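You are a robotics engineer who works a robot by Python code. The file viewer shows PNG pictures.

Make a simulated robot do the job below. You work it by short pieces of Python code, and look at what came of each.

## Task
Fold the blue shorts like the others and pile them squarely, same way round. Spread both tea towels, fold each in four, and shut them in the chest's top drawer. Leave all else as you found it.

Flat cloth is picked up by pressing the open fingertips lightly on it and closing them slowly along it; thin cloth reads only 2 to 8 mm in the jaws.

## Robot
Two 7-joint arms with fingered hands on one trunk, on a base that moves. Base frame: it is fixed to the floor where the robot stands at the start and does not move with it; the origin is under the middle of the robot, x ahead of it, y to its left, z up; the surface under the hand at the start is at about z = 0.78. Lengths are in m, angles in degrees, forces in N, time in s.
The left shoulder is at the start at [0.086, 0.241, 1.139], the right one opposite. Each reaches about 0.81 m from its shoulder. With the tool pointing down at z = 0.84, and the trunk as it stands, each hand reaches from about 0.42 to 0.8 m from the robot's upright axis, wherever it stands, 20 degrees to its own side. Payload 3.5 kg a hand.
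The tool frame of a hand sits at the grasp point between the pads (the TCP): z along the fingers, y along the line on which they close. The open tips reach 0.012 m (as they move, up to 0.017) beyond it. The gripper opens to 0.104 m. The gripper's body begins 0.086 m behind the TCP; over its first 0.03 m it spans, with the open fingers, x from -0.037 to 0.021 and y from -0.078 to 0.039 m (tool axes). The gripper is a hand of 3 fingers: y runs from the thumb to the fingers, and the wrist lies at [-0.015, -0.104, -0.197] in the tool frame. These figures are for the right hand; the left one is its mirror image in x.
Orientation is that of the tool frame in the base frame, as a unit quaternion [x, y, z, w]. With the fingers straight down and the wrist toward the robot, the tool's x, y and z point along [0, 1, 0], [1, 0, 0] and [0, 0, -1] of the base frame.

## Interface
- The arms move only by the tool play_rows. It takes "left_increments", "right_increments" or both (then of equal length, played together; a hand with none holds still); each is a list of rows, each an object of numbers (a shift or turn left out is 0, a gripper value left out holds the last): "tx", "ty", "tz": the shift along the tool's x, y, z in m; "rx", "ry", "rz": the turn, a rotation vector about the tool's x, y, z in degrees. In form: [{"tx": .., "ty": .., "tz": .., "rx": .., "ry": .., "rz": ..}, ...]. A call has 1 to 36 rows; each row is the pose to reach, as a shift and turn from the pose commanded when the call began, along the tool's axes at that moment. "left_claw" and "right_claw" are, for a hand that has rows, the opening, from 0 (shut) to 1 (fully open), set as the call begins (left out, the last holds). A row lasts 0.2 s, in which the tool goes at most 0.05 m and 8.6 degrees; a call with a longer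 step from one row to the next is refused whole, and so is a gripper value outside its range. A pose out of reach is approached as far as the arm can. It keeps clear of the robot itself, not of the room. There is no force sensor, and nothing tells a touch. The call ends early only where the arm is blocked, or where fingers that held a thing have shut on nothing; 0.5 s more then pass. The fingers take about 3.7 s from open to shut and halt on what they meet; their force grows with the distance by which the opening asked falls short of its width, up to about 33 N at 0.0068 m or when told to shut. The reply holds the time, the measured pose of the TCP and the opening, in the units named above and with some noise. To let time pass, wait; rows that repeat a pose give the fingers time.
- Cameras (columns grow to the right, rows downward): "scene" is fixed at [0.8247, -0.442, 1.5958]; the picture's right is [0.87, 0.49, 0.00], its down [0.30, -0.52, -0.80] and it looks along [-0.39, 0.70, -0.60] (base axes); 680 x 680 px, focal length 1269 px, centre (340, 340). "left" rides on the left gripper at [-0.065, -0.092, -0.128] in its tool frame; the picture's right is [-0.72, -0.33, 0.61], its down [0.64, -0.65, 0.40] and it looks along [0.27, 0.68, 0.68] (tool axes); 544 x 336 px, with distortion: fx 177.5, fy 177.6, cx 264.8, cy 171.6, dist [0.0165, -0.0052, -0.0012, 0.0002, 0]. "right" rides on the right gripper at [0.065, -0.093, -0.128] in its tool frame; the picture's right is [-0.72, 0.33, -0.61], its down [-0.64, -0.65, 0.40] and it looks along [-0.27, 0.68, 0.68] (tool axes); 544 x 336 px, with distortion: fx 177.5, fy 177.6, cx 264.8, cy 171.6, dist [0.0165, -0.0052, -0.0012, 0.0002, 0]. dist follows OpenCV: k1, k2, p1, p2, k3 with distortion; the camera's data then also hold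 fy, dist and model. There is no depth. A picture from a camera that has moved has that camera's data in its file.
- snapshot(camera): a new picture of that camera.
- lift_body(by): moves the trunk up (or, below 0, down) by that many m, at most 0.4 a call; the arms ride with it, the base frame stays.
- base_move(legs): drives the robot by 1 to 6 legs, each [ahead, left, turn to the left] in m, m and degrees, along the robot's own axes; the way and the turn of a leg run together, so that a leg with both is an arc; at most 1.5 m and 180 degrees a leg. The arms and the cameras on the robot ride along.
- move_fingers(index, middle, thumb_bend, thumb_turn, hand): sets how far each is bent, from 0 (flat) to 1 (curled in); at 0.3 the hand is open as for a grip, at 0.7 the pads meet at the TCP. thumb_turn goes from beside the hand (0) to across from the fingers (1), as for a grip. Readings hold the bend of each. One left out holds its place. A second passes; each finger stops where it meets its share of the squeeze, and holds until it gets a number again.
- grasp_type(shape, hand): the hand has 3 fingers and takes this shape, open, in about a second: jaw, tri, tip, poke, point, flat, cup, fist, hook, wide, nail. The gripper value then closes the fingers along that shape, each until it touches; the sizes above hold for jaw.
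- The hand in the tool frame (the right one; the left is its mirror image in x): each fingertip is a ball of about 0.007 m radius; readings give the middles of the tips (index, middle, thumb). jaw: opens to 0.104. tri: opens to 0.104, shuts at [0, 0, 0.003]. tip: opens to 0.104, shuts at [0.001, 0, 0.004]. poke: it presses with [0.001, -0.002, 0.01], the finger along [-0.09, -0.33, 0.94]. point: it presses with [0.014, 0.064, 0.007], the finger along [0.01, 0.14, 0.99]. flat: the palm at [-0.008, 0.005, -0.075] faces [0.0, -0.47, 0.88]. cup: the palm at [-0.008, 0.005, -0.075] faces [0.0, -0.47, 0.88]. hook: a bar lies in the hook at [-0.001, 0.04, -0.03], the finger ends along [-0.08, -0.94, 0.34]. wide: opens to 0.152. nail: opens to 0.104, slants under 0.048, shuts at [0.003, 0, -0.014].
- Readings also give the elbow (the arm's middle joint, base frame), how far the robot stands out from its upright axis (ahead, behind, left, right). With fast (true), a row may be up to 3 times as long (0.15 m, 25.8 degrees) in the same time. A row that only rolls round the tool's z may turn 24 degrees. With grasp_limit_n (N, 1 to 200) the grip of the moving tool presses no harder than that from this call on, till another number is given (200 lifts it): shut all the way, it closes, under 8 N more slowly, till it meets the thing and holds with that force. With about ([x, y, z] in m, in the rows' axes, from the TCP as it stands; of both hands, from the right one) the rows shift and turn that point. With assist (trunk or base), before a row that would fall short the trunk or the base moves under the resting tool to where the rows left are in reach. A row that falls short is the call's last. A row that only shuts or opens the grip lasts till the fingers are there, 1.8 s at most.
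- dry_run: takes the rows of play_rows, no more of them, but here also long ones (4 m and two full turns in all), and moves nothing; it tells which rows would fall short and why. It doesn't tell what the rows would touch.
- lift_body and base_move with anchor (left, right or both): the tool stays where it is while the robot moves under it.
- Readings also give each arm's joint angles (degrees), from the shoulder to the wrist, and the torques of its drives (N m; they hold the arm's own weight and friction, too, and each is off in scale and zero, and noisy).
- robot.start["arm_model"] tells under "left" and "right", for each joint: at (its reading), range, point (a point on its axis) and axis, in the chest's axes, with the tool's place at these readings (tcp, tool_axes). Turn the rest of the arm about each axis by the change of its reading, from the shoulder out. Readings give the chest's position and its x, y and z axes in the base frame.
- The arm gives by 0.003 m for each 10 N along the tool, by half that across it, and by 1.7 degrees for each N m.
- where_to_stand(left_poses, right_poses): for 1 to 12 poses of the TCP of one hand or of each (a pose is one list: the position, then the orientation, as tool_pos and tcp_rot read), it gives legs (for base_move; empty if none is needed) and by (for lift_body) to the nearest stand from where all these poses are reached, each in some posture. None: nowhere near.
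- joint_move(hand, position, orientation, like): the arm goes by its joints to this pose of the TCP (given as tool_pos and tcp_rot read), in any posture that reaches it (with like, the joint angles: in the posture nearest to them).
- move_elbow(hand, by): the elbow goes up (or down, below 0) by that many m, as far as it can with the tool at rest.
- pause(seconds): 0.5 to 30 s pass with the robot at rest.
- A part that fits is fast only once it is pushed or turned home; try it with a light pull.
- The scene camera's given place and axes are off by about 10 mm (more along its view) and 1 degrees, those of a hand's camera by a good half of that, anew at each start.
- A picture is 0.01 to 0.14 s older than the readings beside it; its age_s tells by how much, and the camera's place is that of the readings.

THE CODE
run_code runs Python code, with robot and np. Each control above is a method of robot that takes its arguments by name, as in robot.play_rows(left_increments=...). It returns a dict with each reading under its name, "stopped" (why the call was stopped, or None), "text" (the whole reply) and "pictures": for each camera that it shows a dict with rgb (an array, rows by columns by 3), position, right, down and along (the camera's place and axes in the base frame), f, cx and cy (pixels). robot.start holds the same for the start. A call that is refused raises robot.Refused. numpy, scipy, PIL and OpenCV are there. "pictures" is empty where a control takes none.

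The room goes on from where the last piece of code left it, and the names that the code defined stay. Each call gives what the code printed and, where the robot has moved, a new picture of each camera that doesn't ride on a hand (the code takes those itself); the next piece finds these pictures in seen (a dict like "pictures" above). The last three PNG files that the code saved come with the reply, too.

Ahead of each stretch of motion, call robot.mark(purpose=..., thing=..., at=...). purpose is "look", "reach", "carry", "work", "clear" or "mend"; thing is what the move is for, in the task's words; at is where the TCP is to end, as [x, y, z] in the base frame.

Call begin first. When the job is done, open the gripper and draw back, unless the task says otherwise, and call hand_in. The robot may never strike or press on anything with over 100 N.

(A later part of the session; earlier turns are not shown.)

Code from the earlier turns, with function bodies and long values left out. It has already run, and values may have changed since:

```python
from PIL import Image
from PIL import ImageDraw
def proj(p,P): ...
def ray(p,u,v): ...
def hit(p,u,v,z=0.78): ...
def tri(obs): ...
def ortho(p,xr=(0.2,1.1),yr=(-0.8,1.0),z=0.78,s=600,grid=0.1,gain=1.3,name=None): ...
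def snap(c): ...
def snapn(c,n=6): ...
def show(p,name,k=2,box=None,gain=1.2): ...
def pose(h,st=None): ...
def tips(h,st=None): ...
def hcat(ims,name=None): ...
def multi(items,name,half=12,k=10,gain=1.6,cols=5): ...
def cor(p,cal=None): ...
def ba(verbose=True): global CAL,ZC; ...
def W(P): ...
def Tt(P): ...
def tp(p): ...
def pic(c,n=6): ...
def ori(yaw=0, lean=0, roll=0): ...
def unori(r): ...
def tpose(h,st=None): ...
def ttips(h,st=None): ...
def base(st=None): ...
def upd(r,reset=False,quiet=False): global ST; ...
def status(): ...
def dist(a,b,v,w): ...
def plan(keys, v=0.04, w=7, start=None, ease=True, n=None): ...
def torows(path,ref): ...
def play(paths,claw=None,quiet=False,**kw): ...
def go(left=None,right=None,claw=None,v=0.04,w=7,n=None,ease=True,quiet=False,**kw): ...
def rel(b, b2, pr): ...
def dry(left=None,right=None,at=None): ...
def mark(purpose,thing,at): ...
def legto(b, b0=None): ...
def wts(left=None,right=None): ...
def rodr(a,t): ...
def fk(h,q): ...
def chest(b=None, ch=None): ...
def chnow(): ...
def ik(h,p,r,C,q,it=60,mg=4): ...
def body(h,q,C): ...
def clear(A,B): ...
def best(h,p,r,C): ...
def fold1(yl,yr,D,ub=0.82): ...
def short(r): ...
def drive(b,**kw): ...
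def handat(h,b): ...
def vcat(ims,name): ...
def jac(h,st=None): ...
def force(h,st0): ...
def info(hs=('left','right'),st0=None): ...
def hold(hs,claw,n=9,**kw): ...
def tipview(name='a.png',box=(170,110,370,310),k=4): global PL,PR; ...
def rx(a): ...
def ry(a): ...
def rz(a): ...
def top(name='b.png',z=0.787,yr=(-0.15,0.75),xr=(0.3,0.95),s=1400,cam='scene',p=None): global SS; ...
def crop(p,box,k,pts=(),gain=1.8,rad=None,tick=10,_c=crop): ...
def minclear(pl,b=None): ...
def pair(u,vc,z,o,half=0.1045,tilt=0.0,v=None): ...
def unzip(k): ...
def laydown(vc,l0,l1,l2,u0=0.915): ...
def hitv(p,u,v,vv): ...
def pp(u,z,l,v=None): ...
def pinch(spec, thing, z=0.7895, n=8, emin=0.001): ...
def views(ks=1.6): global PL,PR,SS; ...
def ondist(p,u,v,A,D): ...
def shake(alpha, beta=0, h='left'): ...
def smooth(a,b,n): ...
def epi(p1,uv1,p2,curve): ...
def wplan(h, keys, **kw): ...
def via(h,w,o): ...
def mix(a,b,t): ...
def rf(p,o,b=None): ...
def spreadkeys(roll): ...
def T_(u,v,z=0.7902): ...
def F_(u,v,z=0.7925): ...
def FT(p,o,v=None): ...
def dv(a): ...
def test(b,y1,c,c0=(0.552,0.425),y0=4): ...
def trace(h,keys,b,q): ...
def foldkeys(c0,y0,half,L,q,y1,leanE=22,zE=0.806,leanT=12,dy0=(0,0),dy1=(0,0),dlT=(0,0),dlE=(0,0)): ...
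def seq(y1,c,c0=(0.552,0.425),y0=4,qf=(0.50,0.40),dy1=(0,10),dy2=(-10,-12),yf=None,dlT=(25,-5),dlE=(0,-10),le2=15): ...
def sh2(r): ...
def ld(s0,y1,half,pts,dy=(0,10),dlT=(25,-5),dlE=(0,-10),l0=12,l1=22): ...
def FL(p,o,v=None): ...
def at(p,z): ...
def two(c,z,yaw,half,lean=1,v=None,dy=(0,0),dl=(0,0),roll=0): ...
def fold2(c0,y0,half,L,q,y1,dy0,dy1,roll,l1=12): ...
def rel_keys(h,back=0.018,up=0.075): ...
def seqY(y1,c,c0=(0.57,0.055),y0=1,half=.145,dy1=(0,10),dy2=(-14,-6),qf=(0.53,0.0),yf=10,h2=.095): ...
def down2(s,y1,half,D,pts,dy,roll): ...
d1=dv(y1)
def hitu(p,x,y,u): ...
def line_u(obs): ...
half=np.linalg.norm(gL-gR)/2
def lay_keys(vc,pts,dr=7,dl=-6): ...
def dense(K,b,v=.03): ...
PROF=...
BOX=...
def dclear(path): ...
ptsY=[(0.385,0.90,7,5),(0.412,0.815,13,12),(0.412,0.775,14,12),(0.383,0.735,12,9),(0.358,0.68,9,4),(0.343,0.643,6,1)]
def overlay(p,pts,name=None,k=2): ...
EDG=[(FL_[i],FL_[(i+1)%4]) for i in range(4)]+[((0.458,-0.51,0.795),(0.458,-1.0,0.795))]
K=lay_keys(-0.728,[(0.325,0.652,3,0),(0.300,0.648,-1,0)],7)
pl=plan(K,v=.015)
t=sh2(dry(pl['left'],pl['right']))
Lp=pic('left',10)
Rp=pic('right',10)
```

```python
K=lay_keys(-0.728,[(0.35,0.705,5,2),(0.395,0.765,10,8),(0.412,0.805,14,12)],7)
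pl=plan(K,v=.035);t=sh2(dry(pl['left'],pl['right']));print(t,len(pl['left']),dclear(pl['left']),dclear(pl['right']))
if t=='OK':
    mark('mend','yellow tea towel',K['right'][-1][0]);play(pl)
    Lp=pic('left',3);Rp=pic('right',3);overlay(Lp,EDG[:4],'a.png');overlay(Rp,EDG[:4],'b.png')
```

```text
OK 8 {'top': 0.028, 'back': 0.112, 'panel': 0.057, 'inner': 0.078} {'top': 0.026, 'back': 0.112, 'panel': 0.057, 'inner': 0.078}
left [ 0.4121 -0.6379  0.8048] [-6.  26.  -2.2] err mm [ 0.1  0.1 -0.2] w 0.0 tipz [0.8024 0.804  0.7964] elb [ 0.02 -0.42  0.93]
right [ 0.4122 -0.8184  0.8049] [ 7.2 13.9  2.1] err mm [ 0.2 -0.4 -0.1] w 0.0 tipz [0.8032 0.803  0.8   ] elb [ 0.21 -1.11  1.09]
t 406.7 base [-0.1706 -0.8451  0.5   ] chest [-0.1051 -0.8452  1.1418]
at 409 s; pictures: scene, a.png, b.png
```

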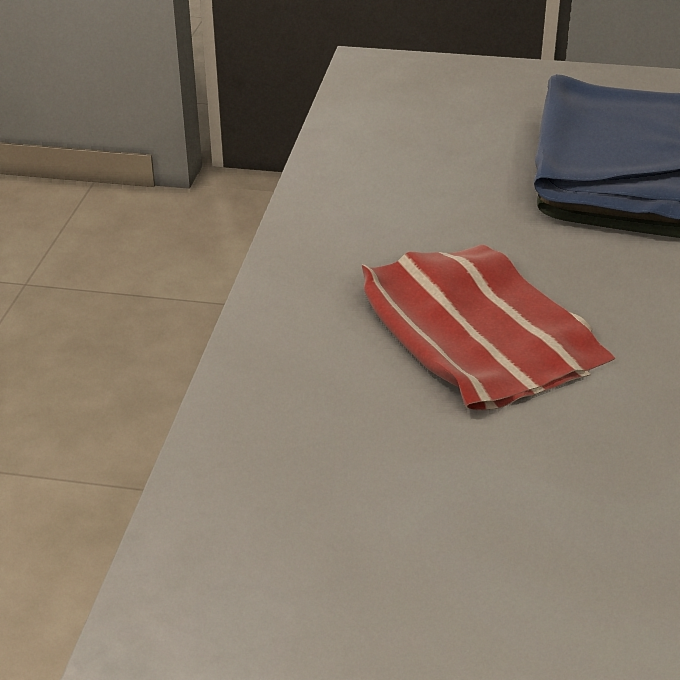

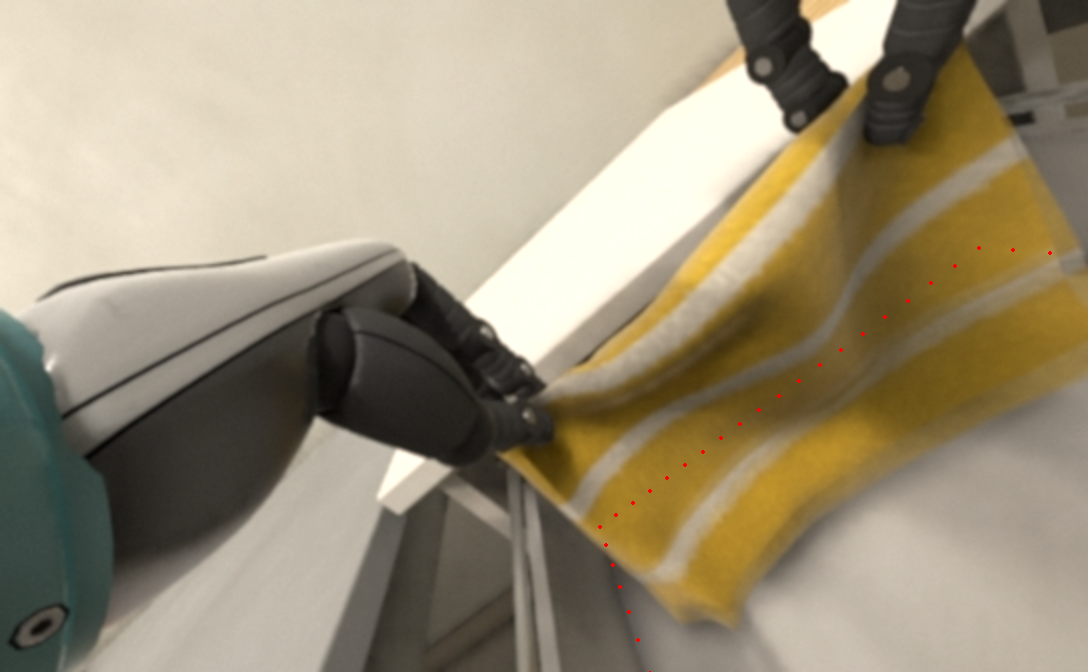

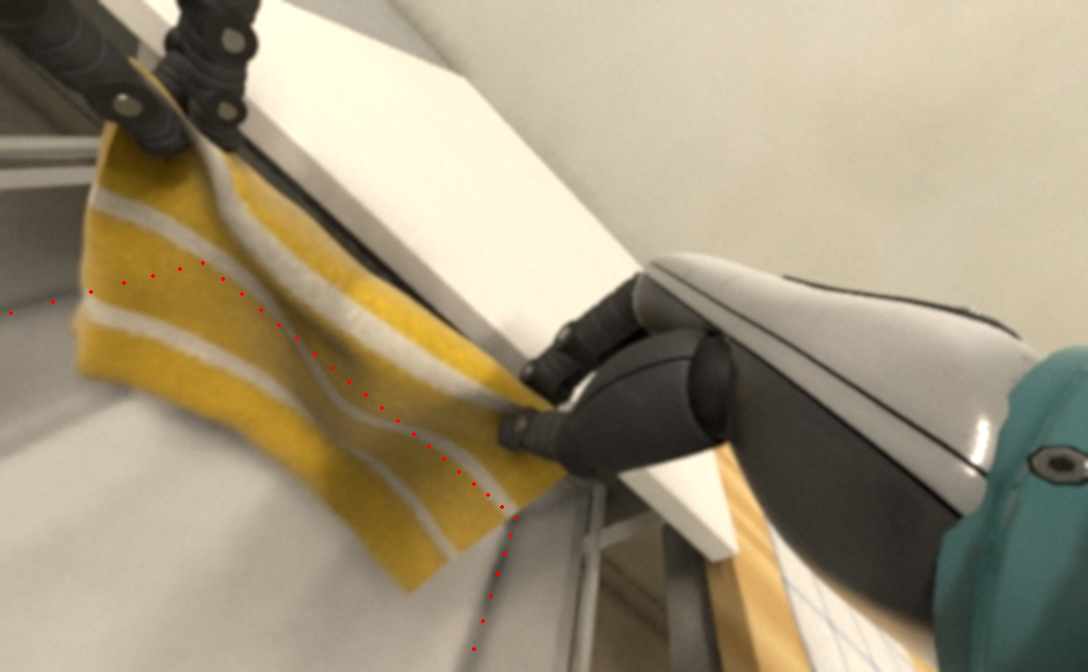

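```python
Lp=pic('left',6);Rp=pic('right',6);crop(Lp,(220,0,544,336),3,gain=1.5,tick=20).save('a.png');crop(Rp,(0,20,330,320),3,gain=1.5,tick=20).save('b.png')
```

```text
at 409 s; pictures: a.png, b.png
```

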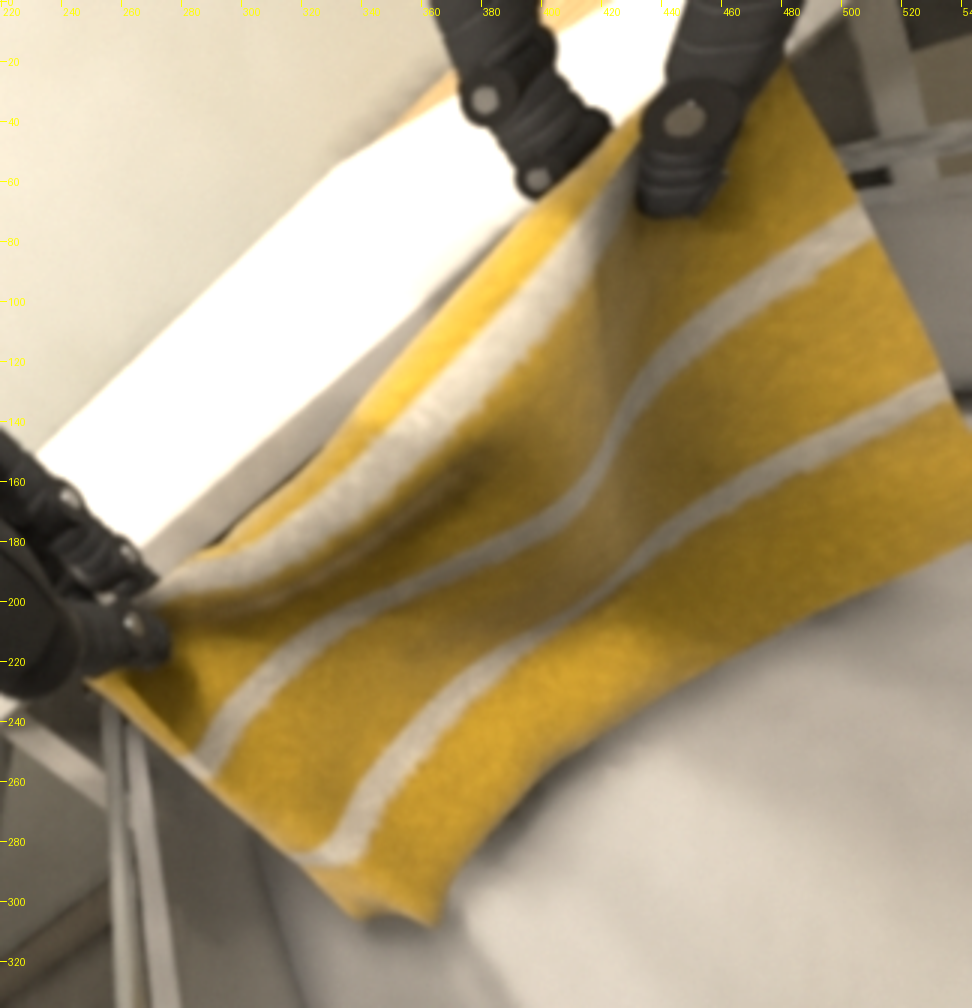

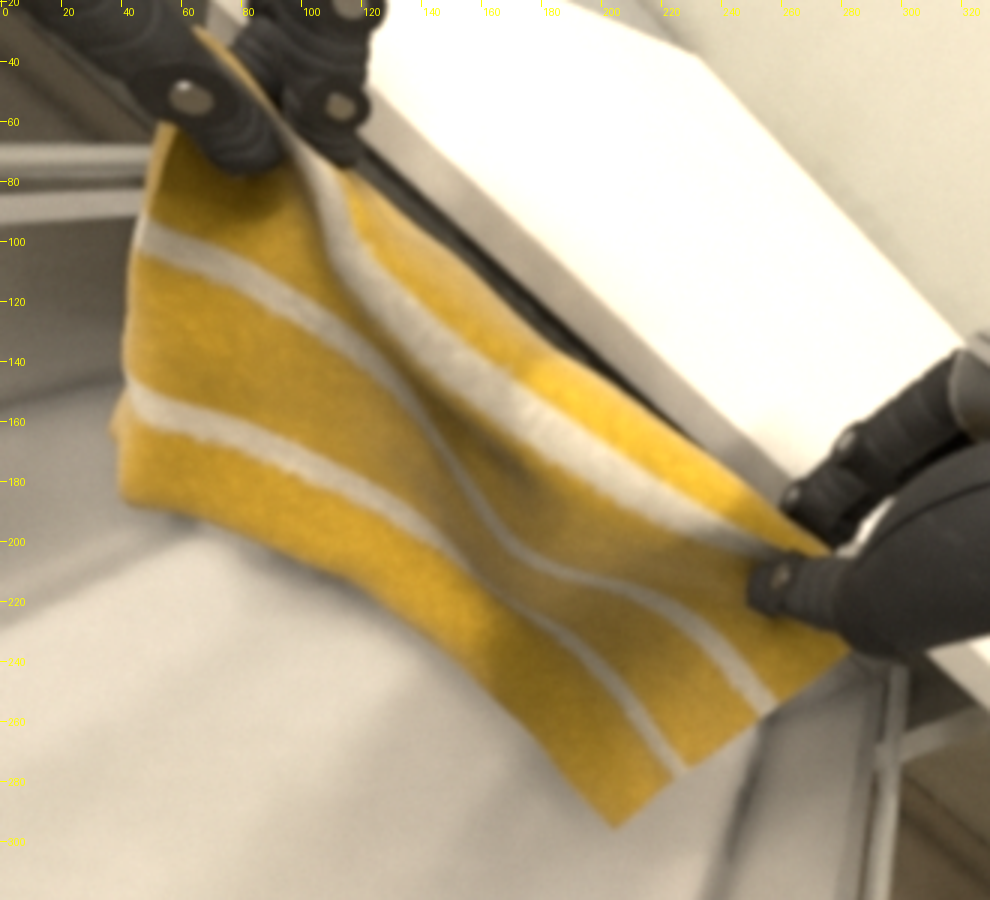

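```python
PL,PR=tp(Lp),tp(Rp)
print('welt corner',tri([(PL,365,308),(PR,41,187)]));print('fold corner',tri([(PL,339,306),(PR,36,163)]))
print('stripe2 right end',tri([(PL,536,128),(PR,227,277)]));print('stripe1 right end',tri([(PL,509,73),(PR,255,255)]))
for z in (0.65,0.66,0.67):print('right corner',hit(PR,205,296,z))
```

```text
welt corner (array([ 0.3798, -0.6394,  0.6517]), [array([-0., -0.]), array([-0.,  0.])])
fold corner (array([ 0.3915, -0.6162,  0.6579]), [array([-0.8, -0.7]), array([-0.5,  0.8])])
stripe2 right end (array([ 0.3996, -0.8571,  0.6952]), [array([-0.1, -0. ]), array([-0.,  0.])])
stripe1 right end (array([ 0.4019, -0.851 ,  0.757 ]), [array([-0.4,  0. ]), array([-0. ,  0.2])])
right corner [ 0.388  -0.8582  0.65  ]
right corner [ 0.384  -0.8548  0.66  ]
right corner [ 0.3801 -0.8514  0.67  ]
at 409 s; pictures: none, as the robot has not moved
```

```python
import inspect
status()
print(base())
```

```text
left [ 0.4121 -0.6379  0.8048] [-6.  26.  -2.2] err mm [ 0.1  0.1 -0.2] w 0.0 tipz [0.8024 0.804  0.7964] elb [ 0.02 -0.42  0.93]
right [ 0.4122 -0.8184  0.8049] [ 7.2 13.9  2.1] err mm [ 0.2 -0.4 -0.1] w 0.0 tipz [0.8032 0.803  0.8   ] elb [ 0.21 -1.11  1.09]
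t 406.7 base [-0.1706 -0.8451  0.5   ] chest [-0.1051 -0.8452  1.1418]
[-0.1706 -0.8451  0.5   ]
at 409 s; pictures: none, as the robot has not moved
```

```python
pl=pic('left');pr=pic('right')
overlay(pl,EDG,'a.png');overlay(pr,EDG,'b.png')
print(BOX);print(PROF);print(half,d1)
```

```text
{'top': (0.456, 0.93, 0.772, 0.797), 'back': (0.508, 0.53, 0.6, 0.705), 'panel': (0.115, 0.137, 0.57, 0.771), 'inner': (0.137, 0.157, 0.6, 0.705)}
[[ 0.     0.015  0.008]
 [ 0.     0.033 -0.018]
 [ 0.     0.047 -0.039]
 [ 0.     0.047 -0.065]
 [ 0.     0.046 -0.093]
 [ 0.     0.024 -0.121]
 [ 0.     0.    -0.147]
 [ 0.    -0.018 -0.165]
 [ 0.    -0.045 -0.2  ]
 [ 0.    -0.05  -0.092]
 [ 0.    -0.045 -0.056]
 [ 0.    -0.027 -0.011]
 [ 0.    -0.078 -0.116]
 [ 0.    -0.118 -0.128]
 [ 0.    -0.1   -0.105]
 [ 0.    -0.145 -0.18 ]]
0.0899847209252771 [0.9659 0.2588 0.    ]
at 409 s; pictures: a.png, b.png
```

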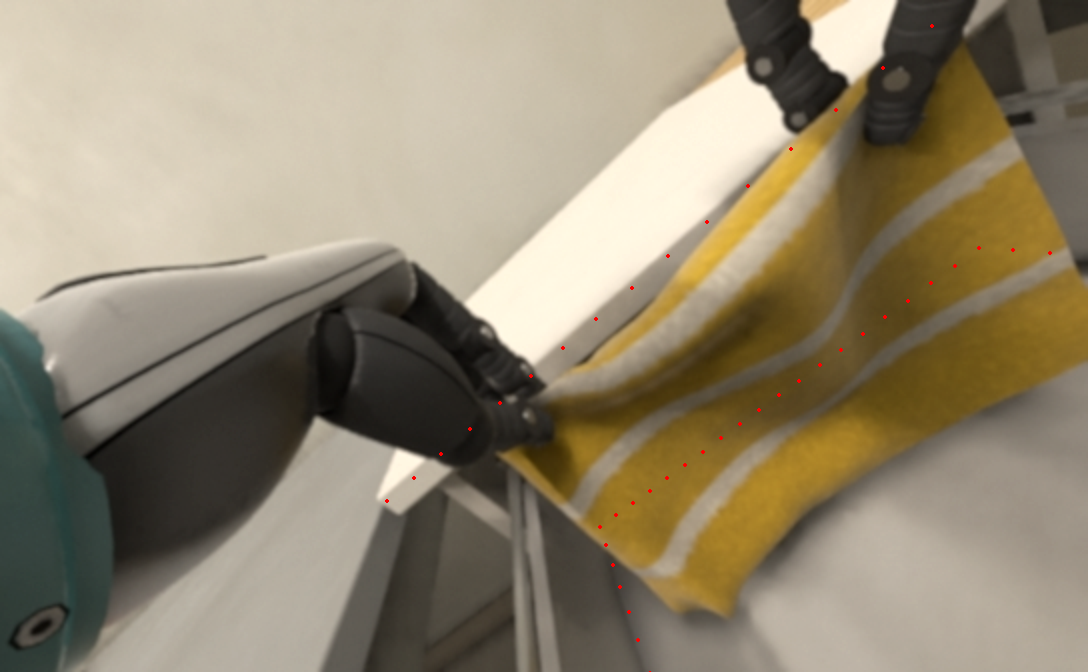

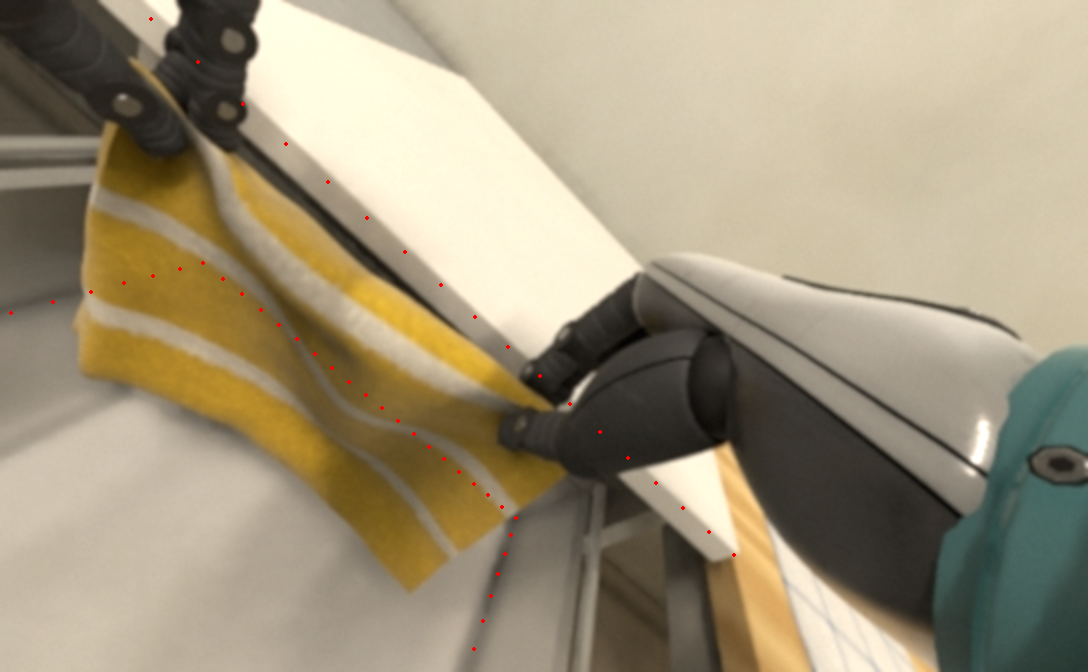

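```python
A=tp(pl);B=tp(pr)
print(tri([(A,730/2,615/2),(B,82/2,372/2)]))
print(tri([(A,650/2,572/2),(B,88/2,310/2)]))
print(tri([(A,578/2,515/2),(B,92/2,198/2)]))
show([crop(pl,(230,190,420,330),5,gain=1.4)],'a.png') if False else None
crop(pl,(230,170,450,330),4,gain=1.4).save('a.png');crop(pr,(20,60,300,310),4,gain=1.4).save('b.png')
import glob,os
print(sorted(glob.glob('*.png'),key=os.path.getmtime)[-20:])
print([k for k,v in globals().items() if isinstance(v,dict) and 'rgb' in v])
```

```text
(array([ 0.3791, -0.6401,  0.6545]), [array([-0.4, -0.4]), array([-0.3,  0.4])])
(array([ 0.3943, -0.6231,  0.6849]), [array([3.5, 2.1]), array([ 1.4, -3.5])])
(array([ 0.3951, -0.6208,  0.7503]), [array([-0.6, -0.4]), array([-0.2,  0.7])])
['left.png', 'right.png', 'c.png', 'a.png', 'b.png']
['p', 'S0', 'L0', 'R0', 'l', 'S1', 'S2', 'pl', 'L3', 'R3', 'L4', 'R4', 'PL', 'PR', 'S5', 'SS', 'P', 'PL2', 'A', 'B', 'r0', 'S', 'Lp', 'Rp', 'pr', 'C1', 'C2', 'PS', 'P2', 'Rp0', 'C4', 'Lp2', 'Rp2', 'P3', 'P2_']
at 409 s; pictures: a.png, b.png
```

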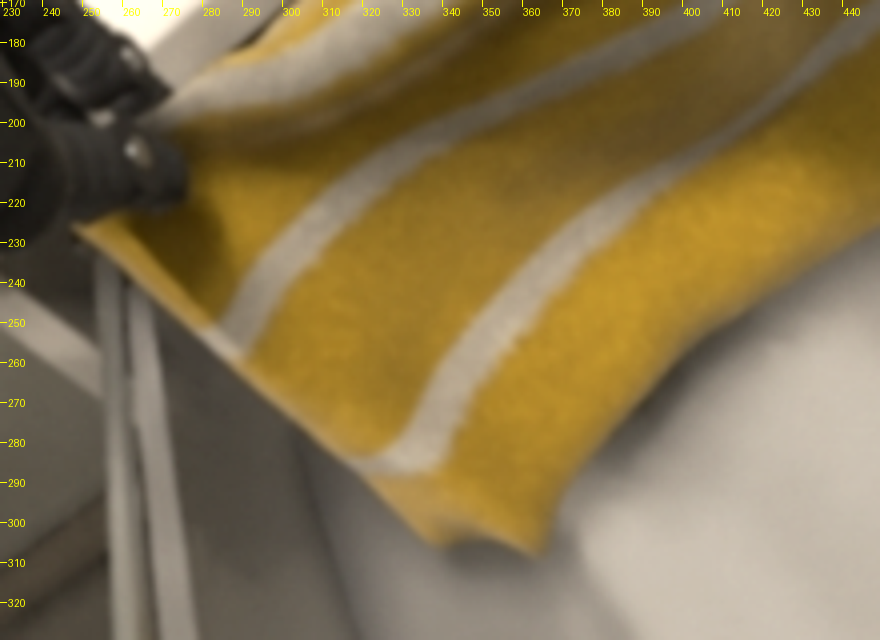

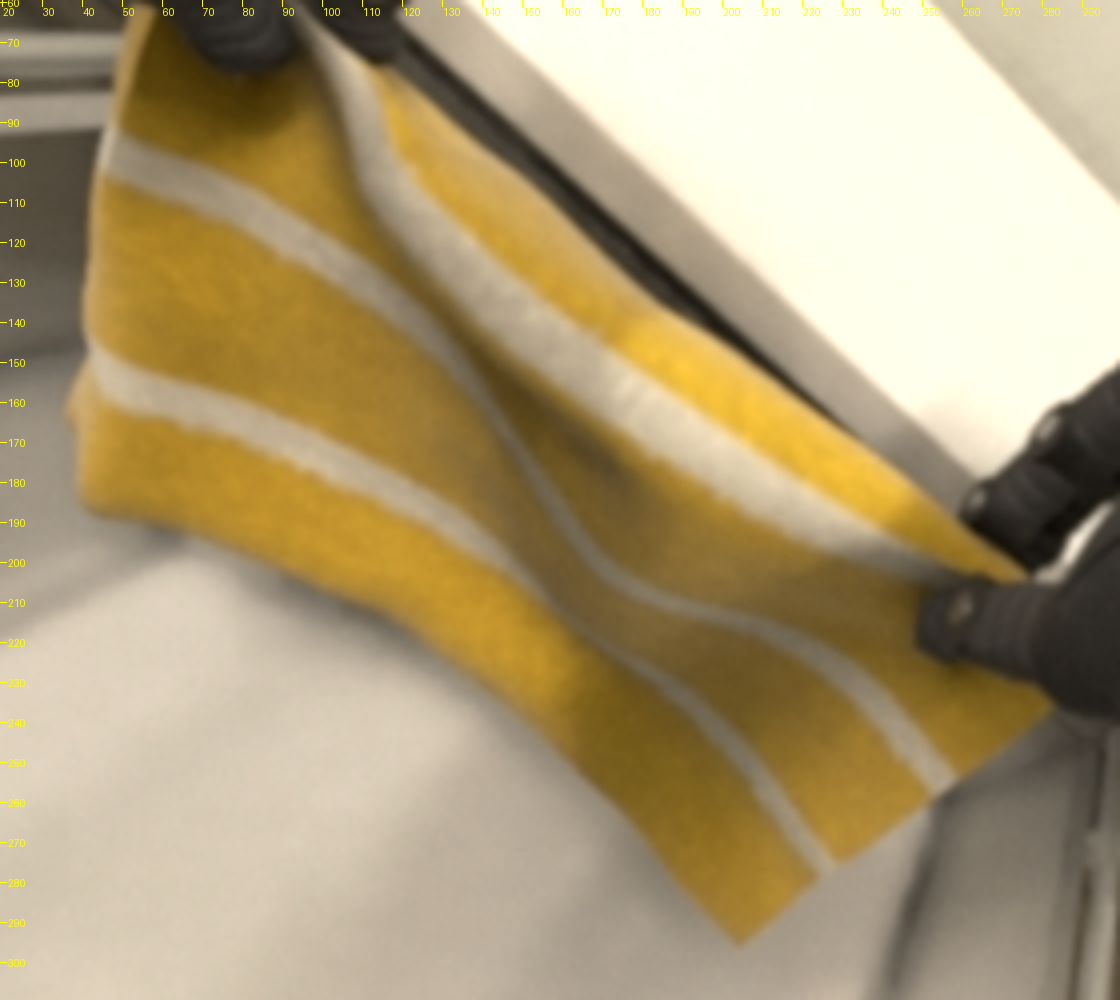

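```python
names=['S0','S1','S2','S5','SS','S','PS','C1','C2','C4','P','P2','P3','p','P2_','r0']
ims=[]
for n in names:
    im=Image.fromarray(np.clip(globals()[n]['rgb']*1.3,0,255).astype(np.uint8)).resize((340,340));ImageDraw.Draw(im).text((5,5),n,fill='red');ims.append(im)
M=Image.new('RGB',(340*4,340*4))
for i,im in enumerate(ims):M.paste(im,(340*(i%4),340*(i//4)))
M.save('a.png')
```

```text
at 409 s; pictures: a.png
```

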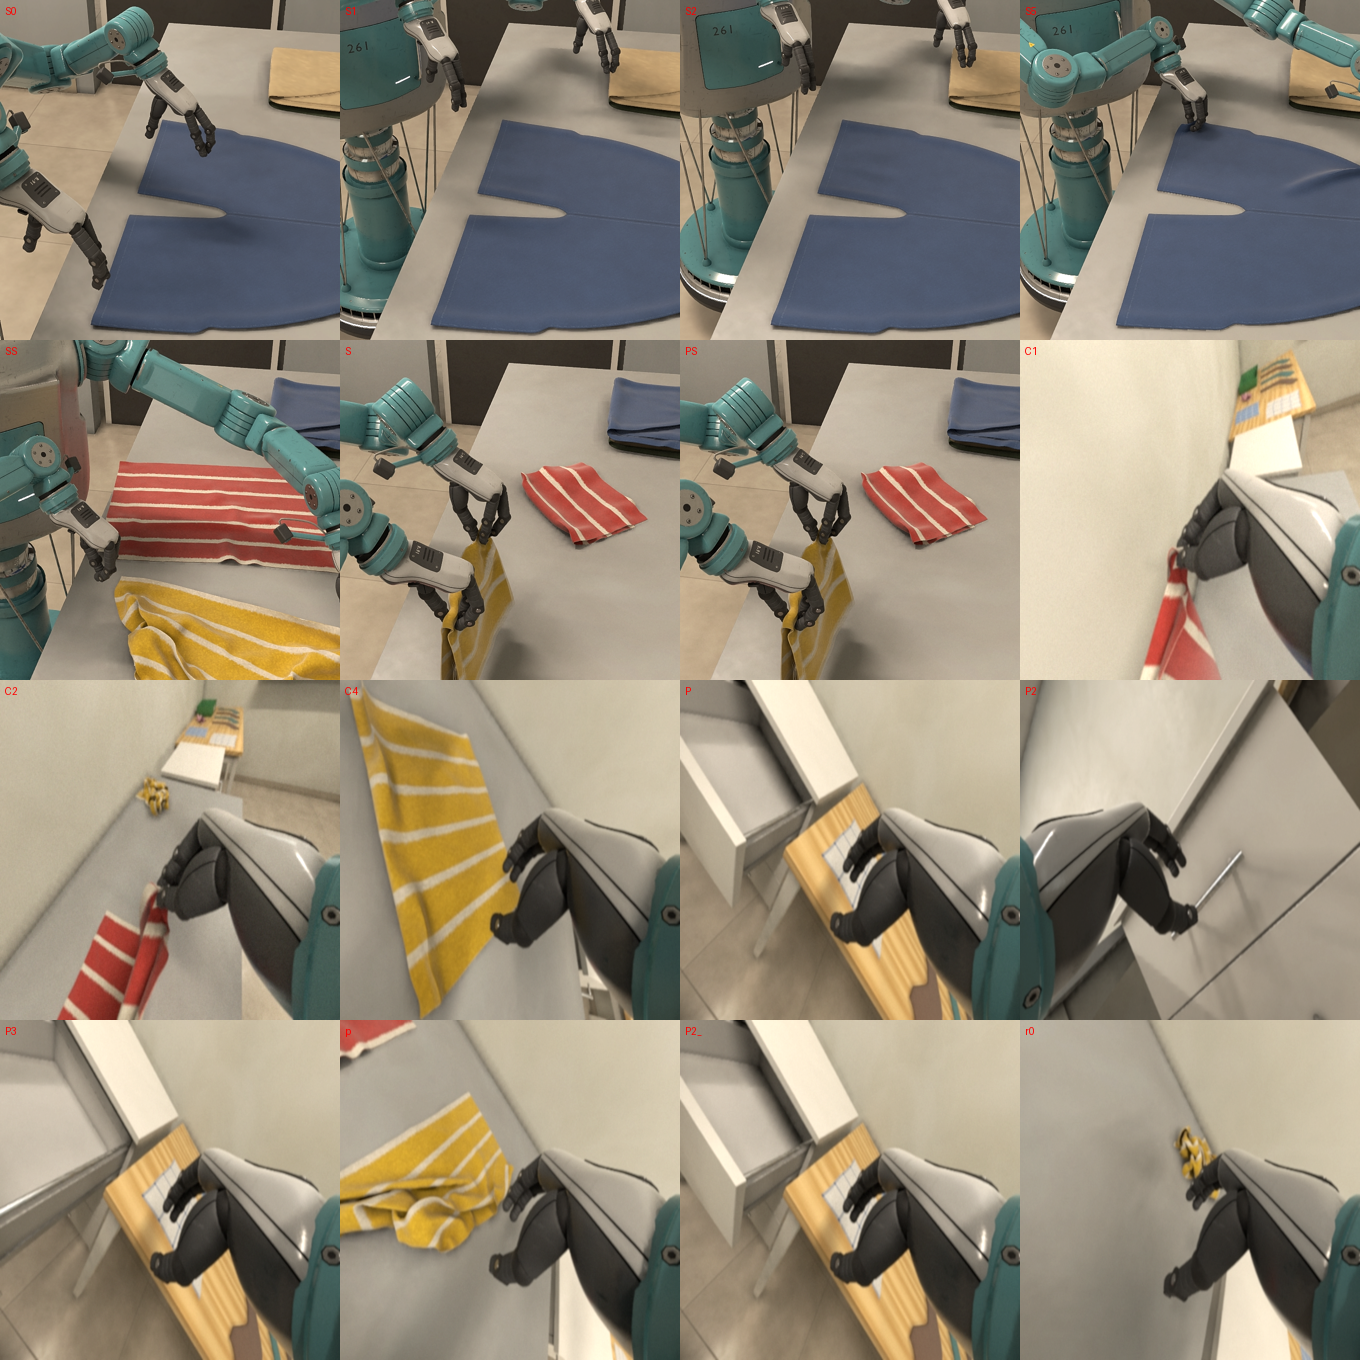

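```python
vc=-0.728
pts=[(0.34,0.797,8,6),(0.278,0.778,0,0),(0.272,0.762,-2,0),(0.305,0.745,-3,0),(0.345,0.708,-4,0),(0.372,0.667,-5,0),(0.384,0.638,-6,0)]
K=lay_keys(vc,pts)
P=plan(K,v=.025)
print(len(P['left']),{h:dclear(P[h]) for h in P})
r=dry(P['left'][:36],P['right'][:36]);print(sh2(r));print(r['text'][:900])
```

```text
15 {'left': {'top': 0.034, 'back': 0.07, 'panel': 0.106, 'inner': 0.114}, 'right': {'top': 0.034, 'back': 0.07, 'panel': 0.106, 'inner': 0.114}}
OK
every row is in reach
left fingertips at the last pose, as now bent (base frame): [[0.572, -0.488, 0.634], [0.567, -0.469, 0.635], [0.556, -0.485, 0.635]]
right fingertips at the last pose, as now bent (base frame): [[0.629, -0.644, 0.633], [0.635, -0.655, 0.633], [0.617, -0.654, 0.636]]
at 409 s; pictures: scene
```

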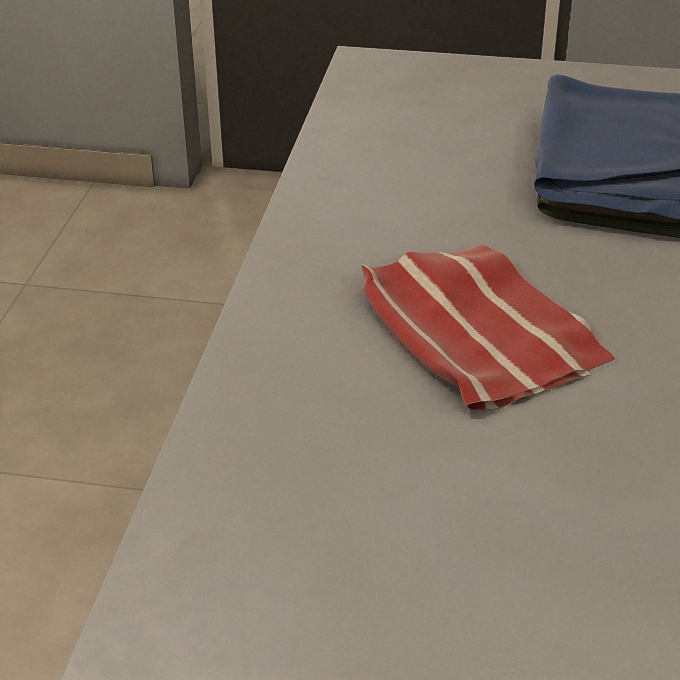

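```python
mark('carry','yellow tea towel',[0.384,vc+half,0.638])
K=lay_keys(vc,pts[:4])
play(plan(K,v=.022))
pl=pic('left');pr=pic('right')
overlay(pl,EDG,'a.png');overlay(pr,EDG,'b.png')
```

```text
left [ 0.3049 -0.6381  0.7451] [-5.9 -3.2 -2.1] err mm [-0.1 -0.1  0.1] w 0.0 tipz [0.7413 0.7431 0.742 ] elb [ 0.02 -0.4   0.94]
right [ 0.3049 -0.8186  0.745 ] [ 7.1 -2.8  1.9] err mm [-0.1 -0.6  0. ] w 0.0 tipz [0.7409 0.7404 0.7425] elb [ 0.21 -1.11  1.06]
t 411.6 base [-0.1706 -0.8451  0.5   ] chest [-0.105  -0.8452  1.1412]
at 412 s; pictures: scene, a.png, b.png
```

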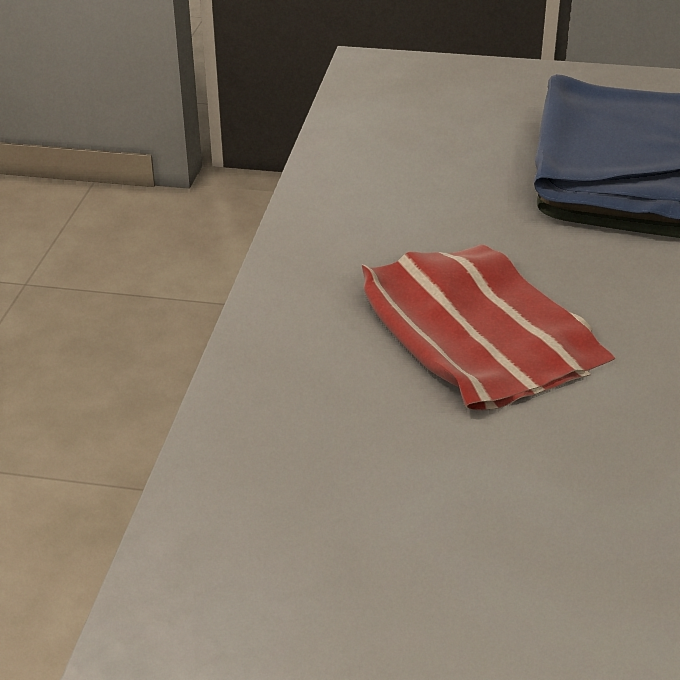

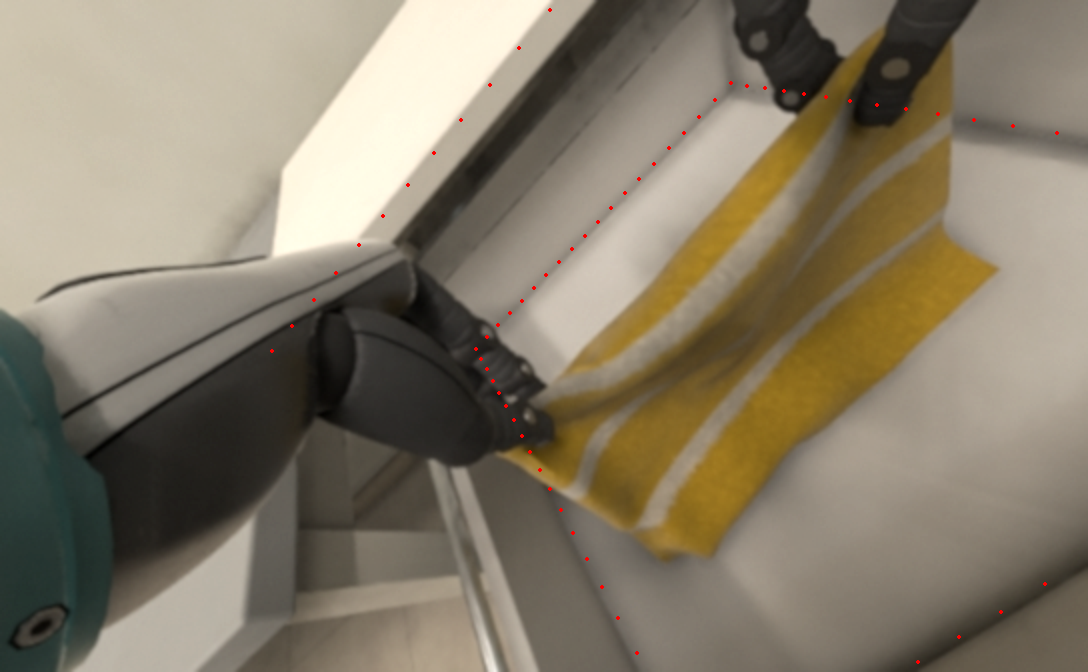

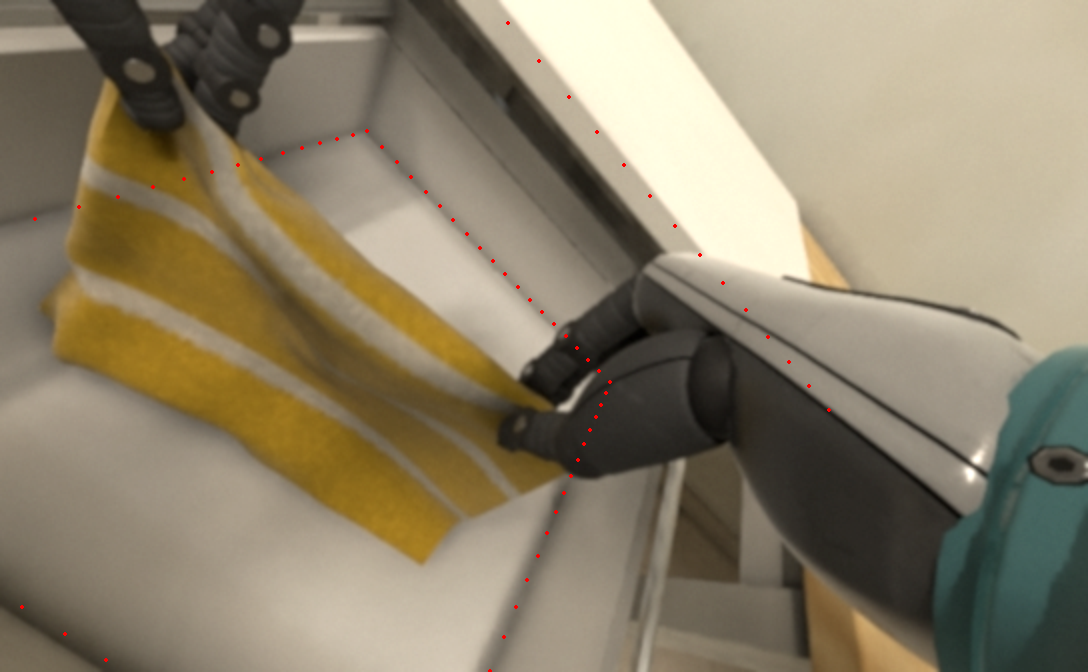

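```python
A=tp(pl);B=tp(pr)
print(tri([(A,997/2,268/2),(B,422/2,565/2)]))
print(tri([(A,712/2,555/2),(B,56/2,355/2)]))
K=lay_keys(vc,[(0.348,0.708,-4,0),(0.377,0.667,-5,0),(0.392,0.638,-6,0)])
P=plan(K,v=.02);print({h:dclear(P[h]) for h in P})
play(P)
pl=pic('left');pr=pic('right')
overlay(pl,EDG,'a.png');overlay(pr,EDG,'b.png')
```

```text
(array([ 0.2556, -0.864 ,  0.5987]), [array([0.7, 0.3]), array([ 0.3, -0.5])])
(array([ 0.2272, -0.6424,  0.6225]), [array([-0., -0.]), array([-0.,  0.])])
{'left': {'top': 0.031, 'back': 0.062, 'panel': 0.114, 'inner': 0.137}, 'right': {'top': 0.031, 'back': 0.062, 'panel': 0.114, 'inner': 0.137}}
left [ 0.3923 -0.6385  0.6376] [-6.1 -5.8 -2. ] err mm [ 0.3 -0.5 -0.4] w 0.0 tipz [0.6337 0.6355 0.635 ] elb [ 0.07 -0.48  0.91]
right [ 0.3914 -0.8184  0.6381] [ 7.1 -5.8  2.1] err mm [-0.6 -0.4  0.1] w 0.0 tipz [0.6336 0.6331 0.6361] elb [ 0.18 -1.05  1.  ]
t 414.1 base [-0.1706 -0.8451  0.5   ] chest [-0.1048 -0.8452  1.1412]
at 414 s; pictures: scene, a.png, b.png
```

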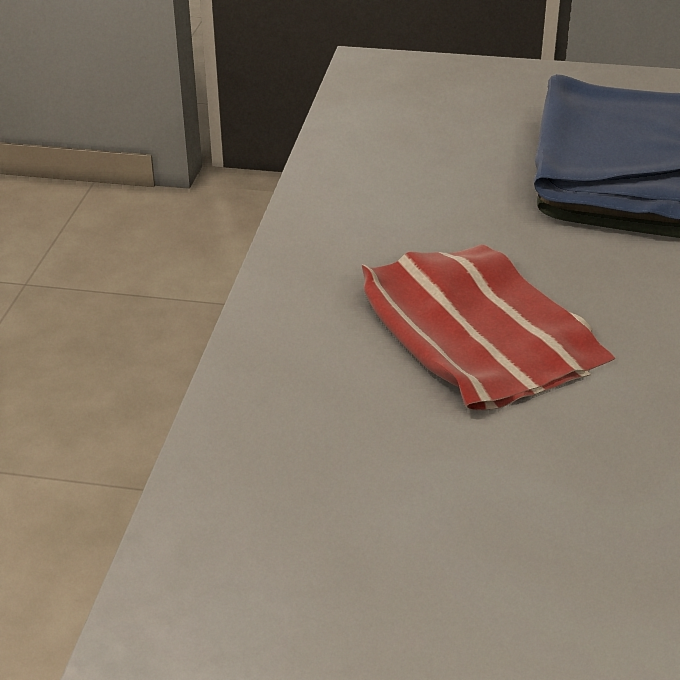

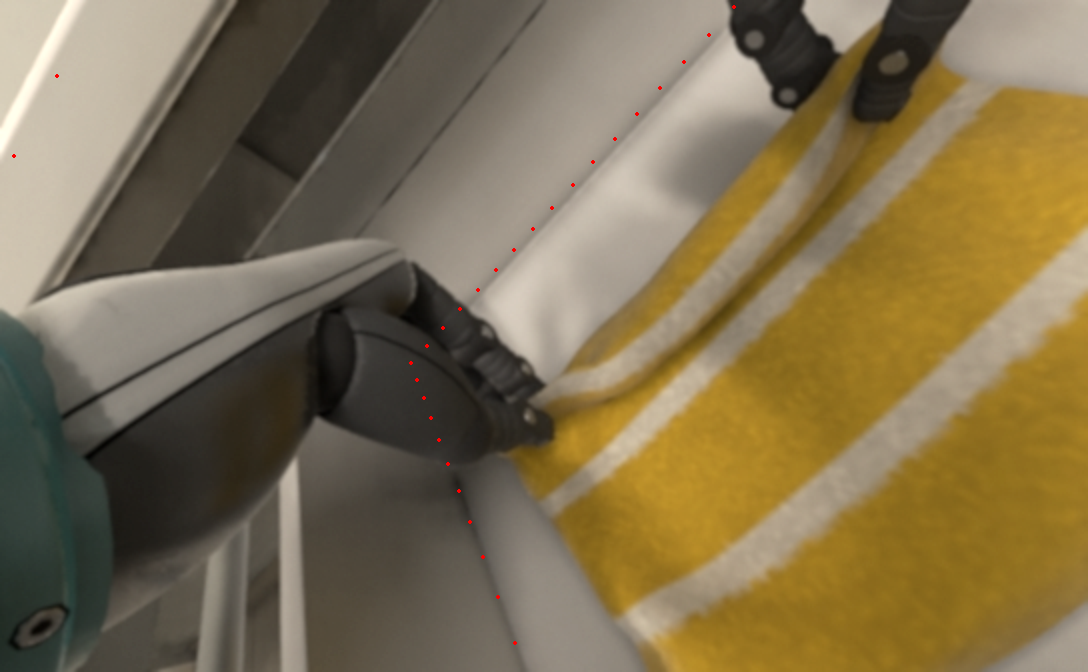

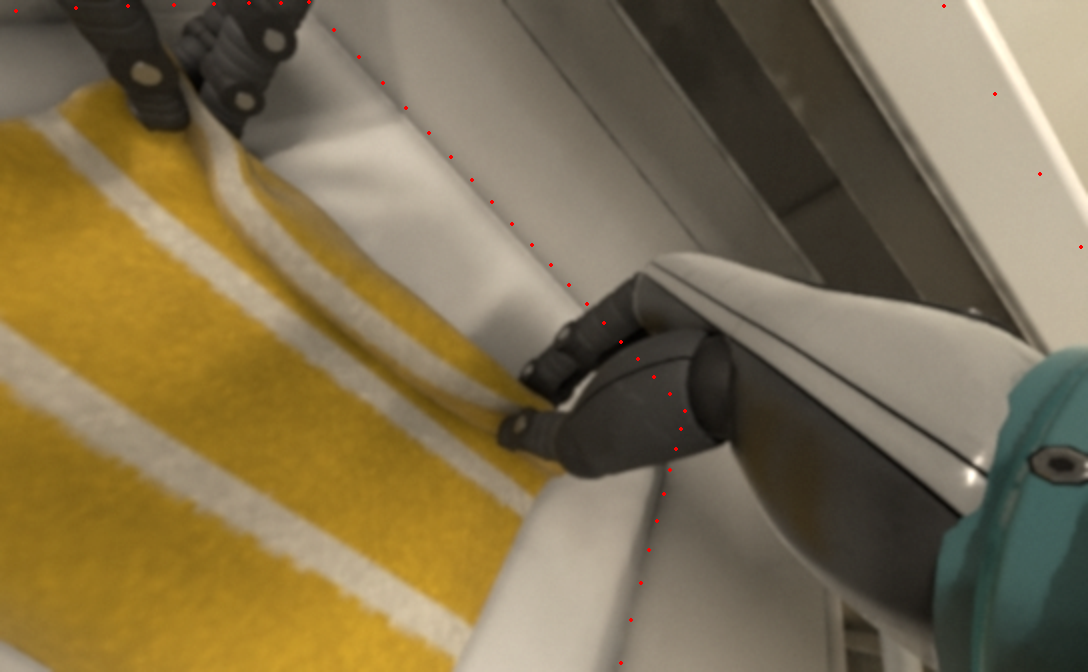

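```python
A=tp(pl);B=tp(pr)
print(tri([(A,985/2,83/2),(B,532/2,505/2)]))
print(tri([(A,548/2,507/2),(B,42/2,118/2)]))
a=ortho(A,xr=(0.2,0.52),yr=(-0.95,-0.55),z=0.615,s=1600,grid=.02,gain=1.3)
b=ortho(B,xr=(0.2,0.52),yr=(-0.95,-0.55),z=0.615,s=1600,grid=.02,gain=1.3)
M=Image.new('RGB',(a.width*2,a.height));M.paste(a,(0,0));M.paste(b,(a.width,0));M.save('a.png')
```

```text
(array([ 0.3738, -0.8609,  0.6022]), [array([-1.3, -0.5]), array([-0.5,  0.8])])
(array([ 0.3563, -0.6128,  0.6142]), [array([0.3, 0.3]), array([ 0.5, -0.3])])
at 414 s; pictures: a.png
```

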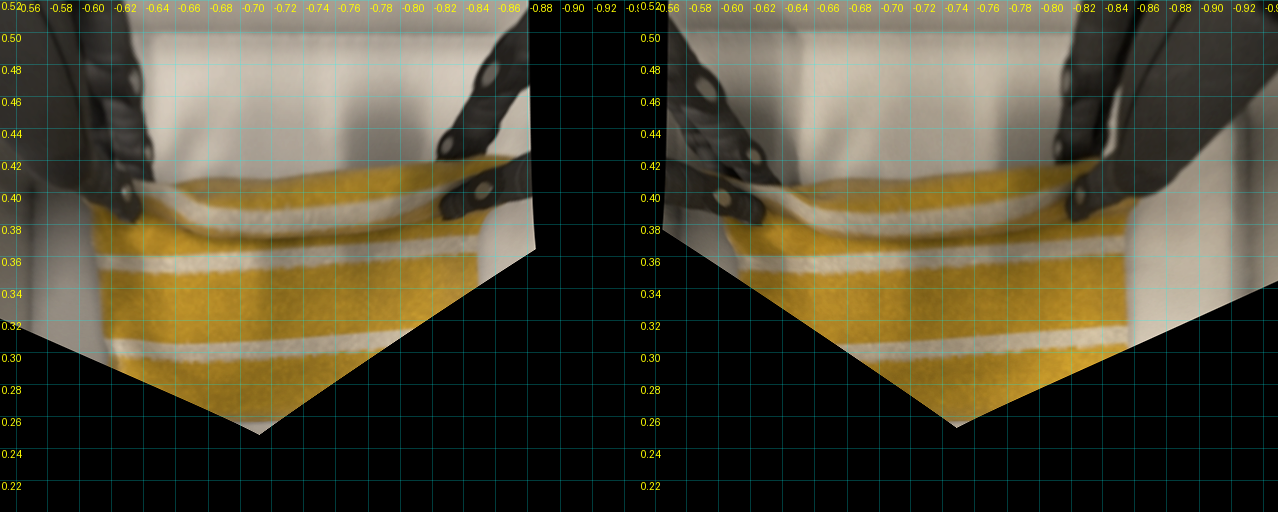

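```python
K1=lay_keys(vc,[(0.408,0.637,-3,0),(0.422,0.633,1,0)])
P1=plan(K1,v=.008);print({h:dclear(P1[h]) for h in P1},sh2(dry(P1['left'],P1['right'])))
st={h:P1[h][-1] for h in P1}
K2=unzip([two((u,vc),z,0,half,ln,v=v,dy=(-6,7),roll=2) for u,z,ln,v in [(0.428,0.636,4,.002),(0.427,0.66,11,.012),(0.40,0.71,13,.03),(0.375,0.80,12,.04),(0.37,0.90,10,.04)]])
P2=plan(K2,start=st);print(len(P2['left']),{h:dclear(P2[h]) for h in P2},sh2(dry(P1['left']+P2['left'],P1['right']+P2['right'])))
```

```text
{'left': {'top': 0.021, 'back': 0.04, 'panel': 0.144, 'inner': 0.152}, 'right': {'top': 0.021, 'back': 0.04, 'panel': 0.144, 'inner': 0.152}} OK
14 {'left': {'top': 0.01, 'back': 0.036, 'panel': 0.114, 'inner': 0.14}, 'right': {'top': 0.01, 'back': 0.036, 'panel': 0.114, 'inner': 0.14}} OK
at 414 s; pictures: scene
```

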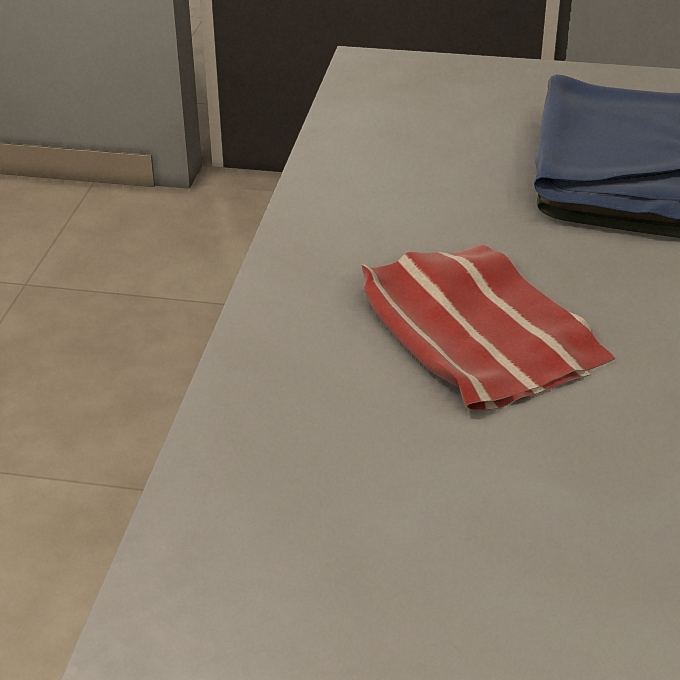

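```python
mark('carry','yellow tea towel',[0.422,vc+half,0.633])
play(P1)
pl=pic('left');pr=pic('right')
overlay(pl,EDG,'a.png');overlay(pr,EDG,'b.png')
def both(z=0.612,xr=(0.14,0.52),name='c.png'):
    a=ortho(tp(pl),xr=xr,yr=(-0.95,-0.55),z=z,s=1600,grid=.02,gain=1.3)
    b=ortho(tp(pr),xr=xr,yr=(-0.95,-0.55),z=z,s=1600,grid=.02,gain=1.3)
    M=Image.new('RGB',(a.width*2,a.height));M.paste(a,(0,0));M.paste(b,(a.width,0));M.save(name)
both()
```

```text
left [ 0.4216 -0.6386  0.6327] [-6.2  0.8 -2. ] err mm [-0.4 -0.6 -0.3] w 0.0 tipz [0.629  0.6306 0.6288] elb [ 0.08 -0.49  0.91]
right [ 0.4209 -0.8185  0.6332] [7.3 0.8 2. ] err mm [-1.1 -0.5  0.2] w 0.0 tipz [0.6296 0.6292 0.6302] elb [ 0.17 -1.04  0.97]
t 415.8 base [-0.1706 -0.8451  0.5   ] chest [-0.1051 -0.8452  1.1419]
at 416 s; pictures: scene, a.png, b.png, c.png
```

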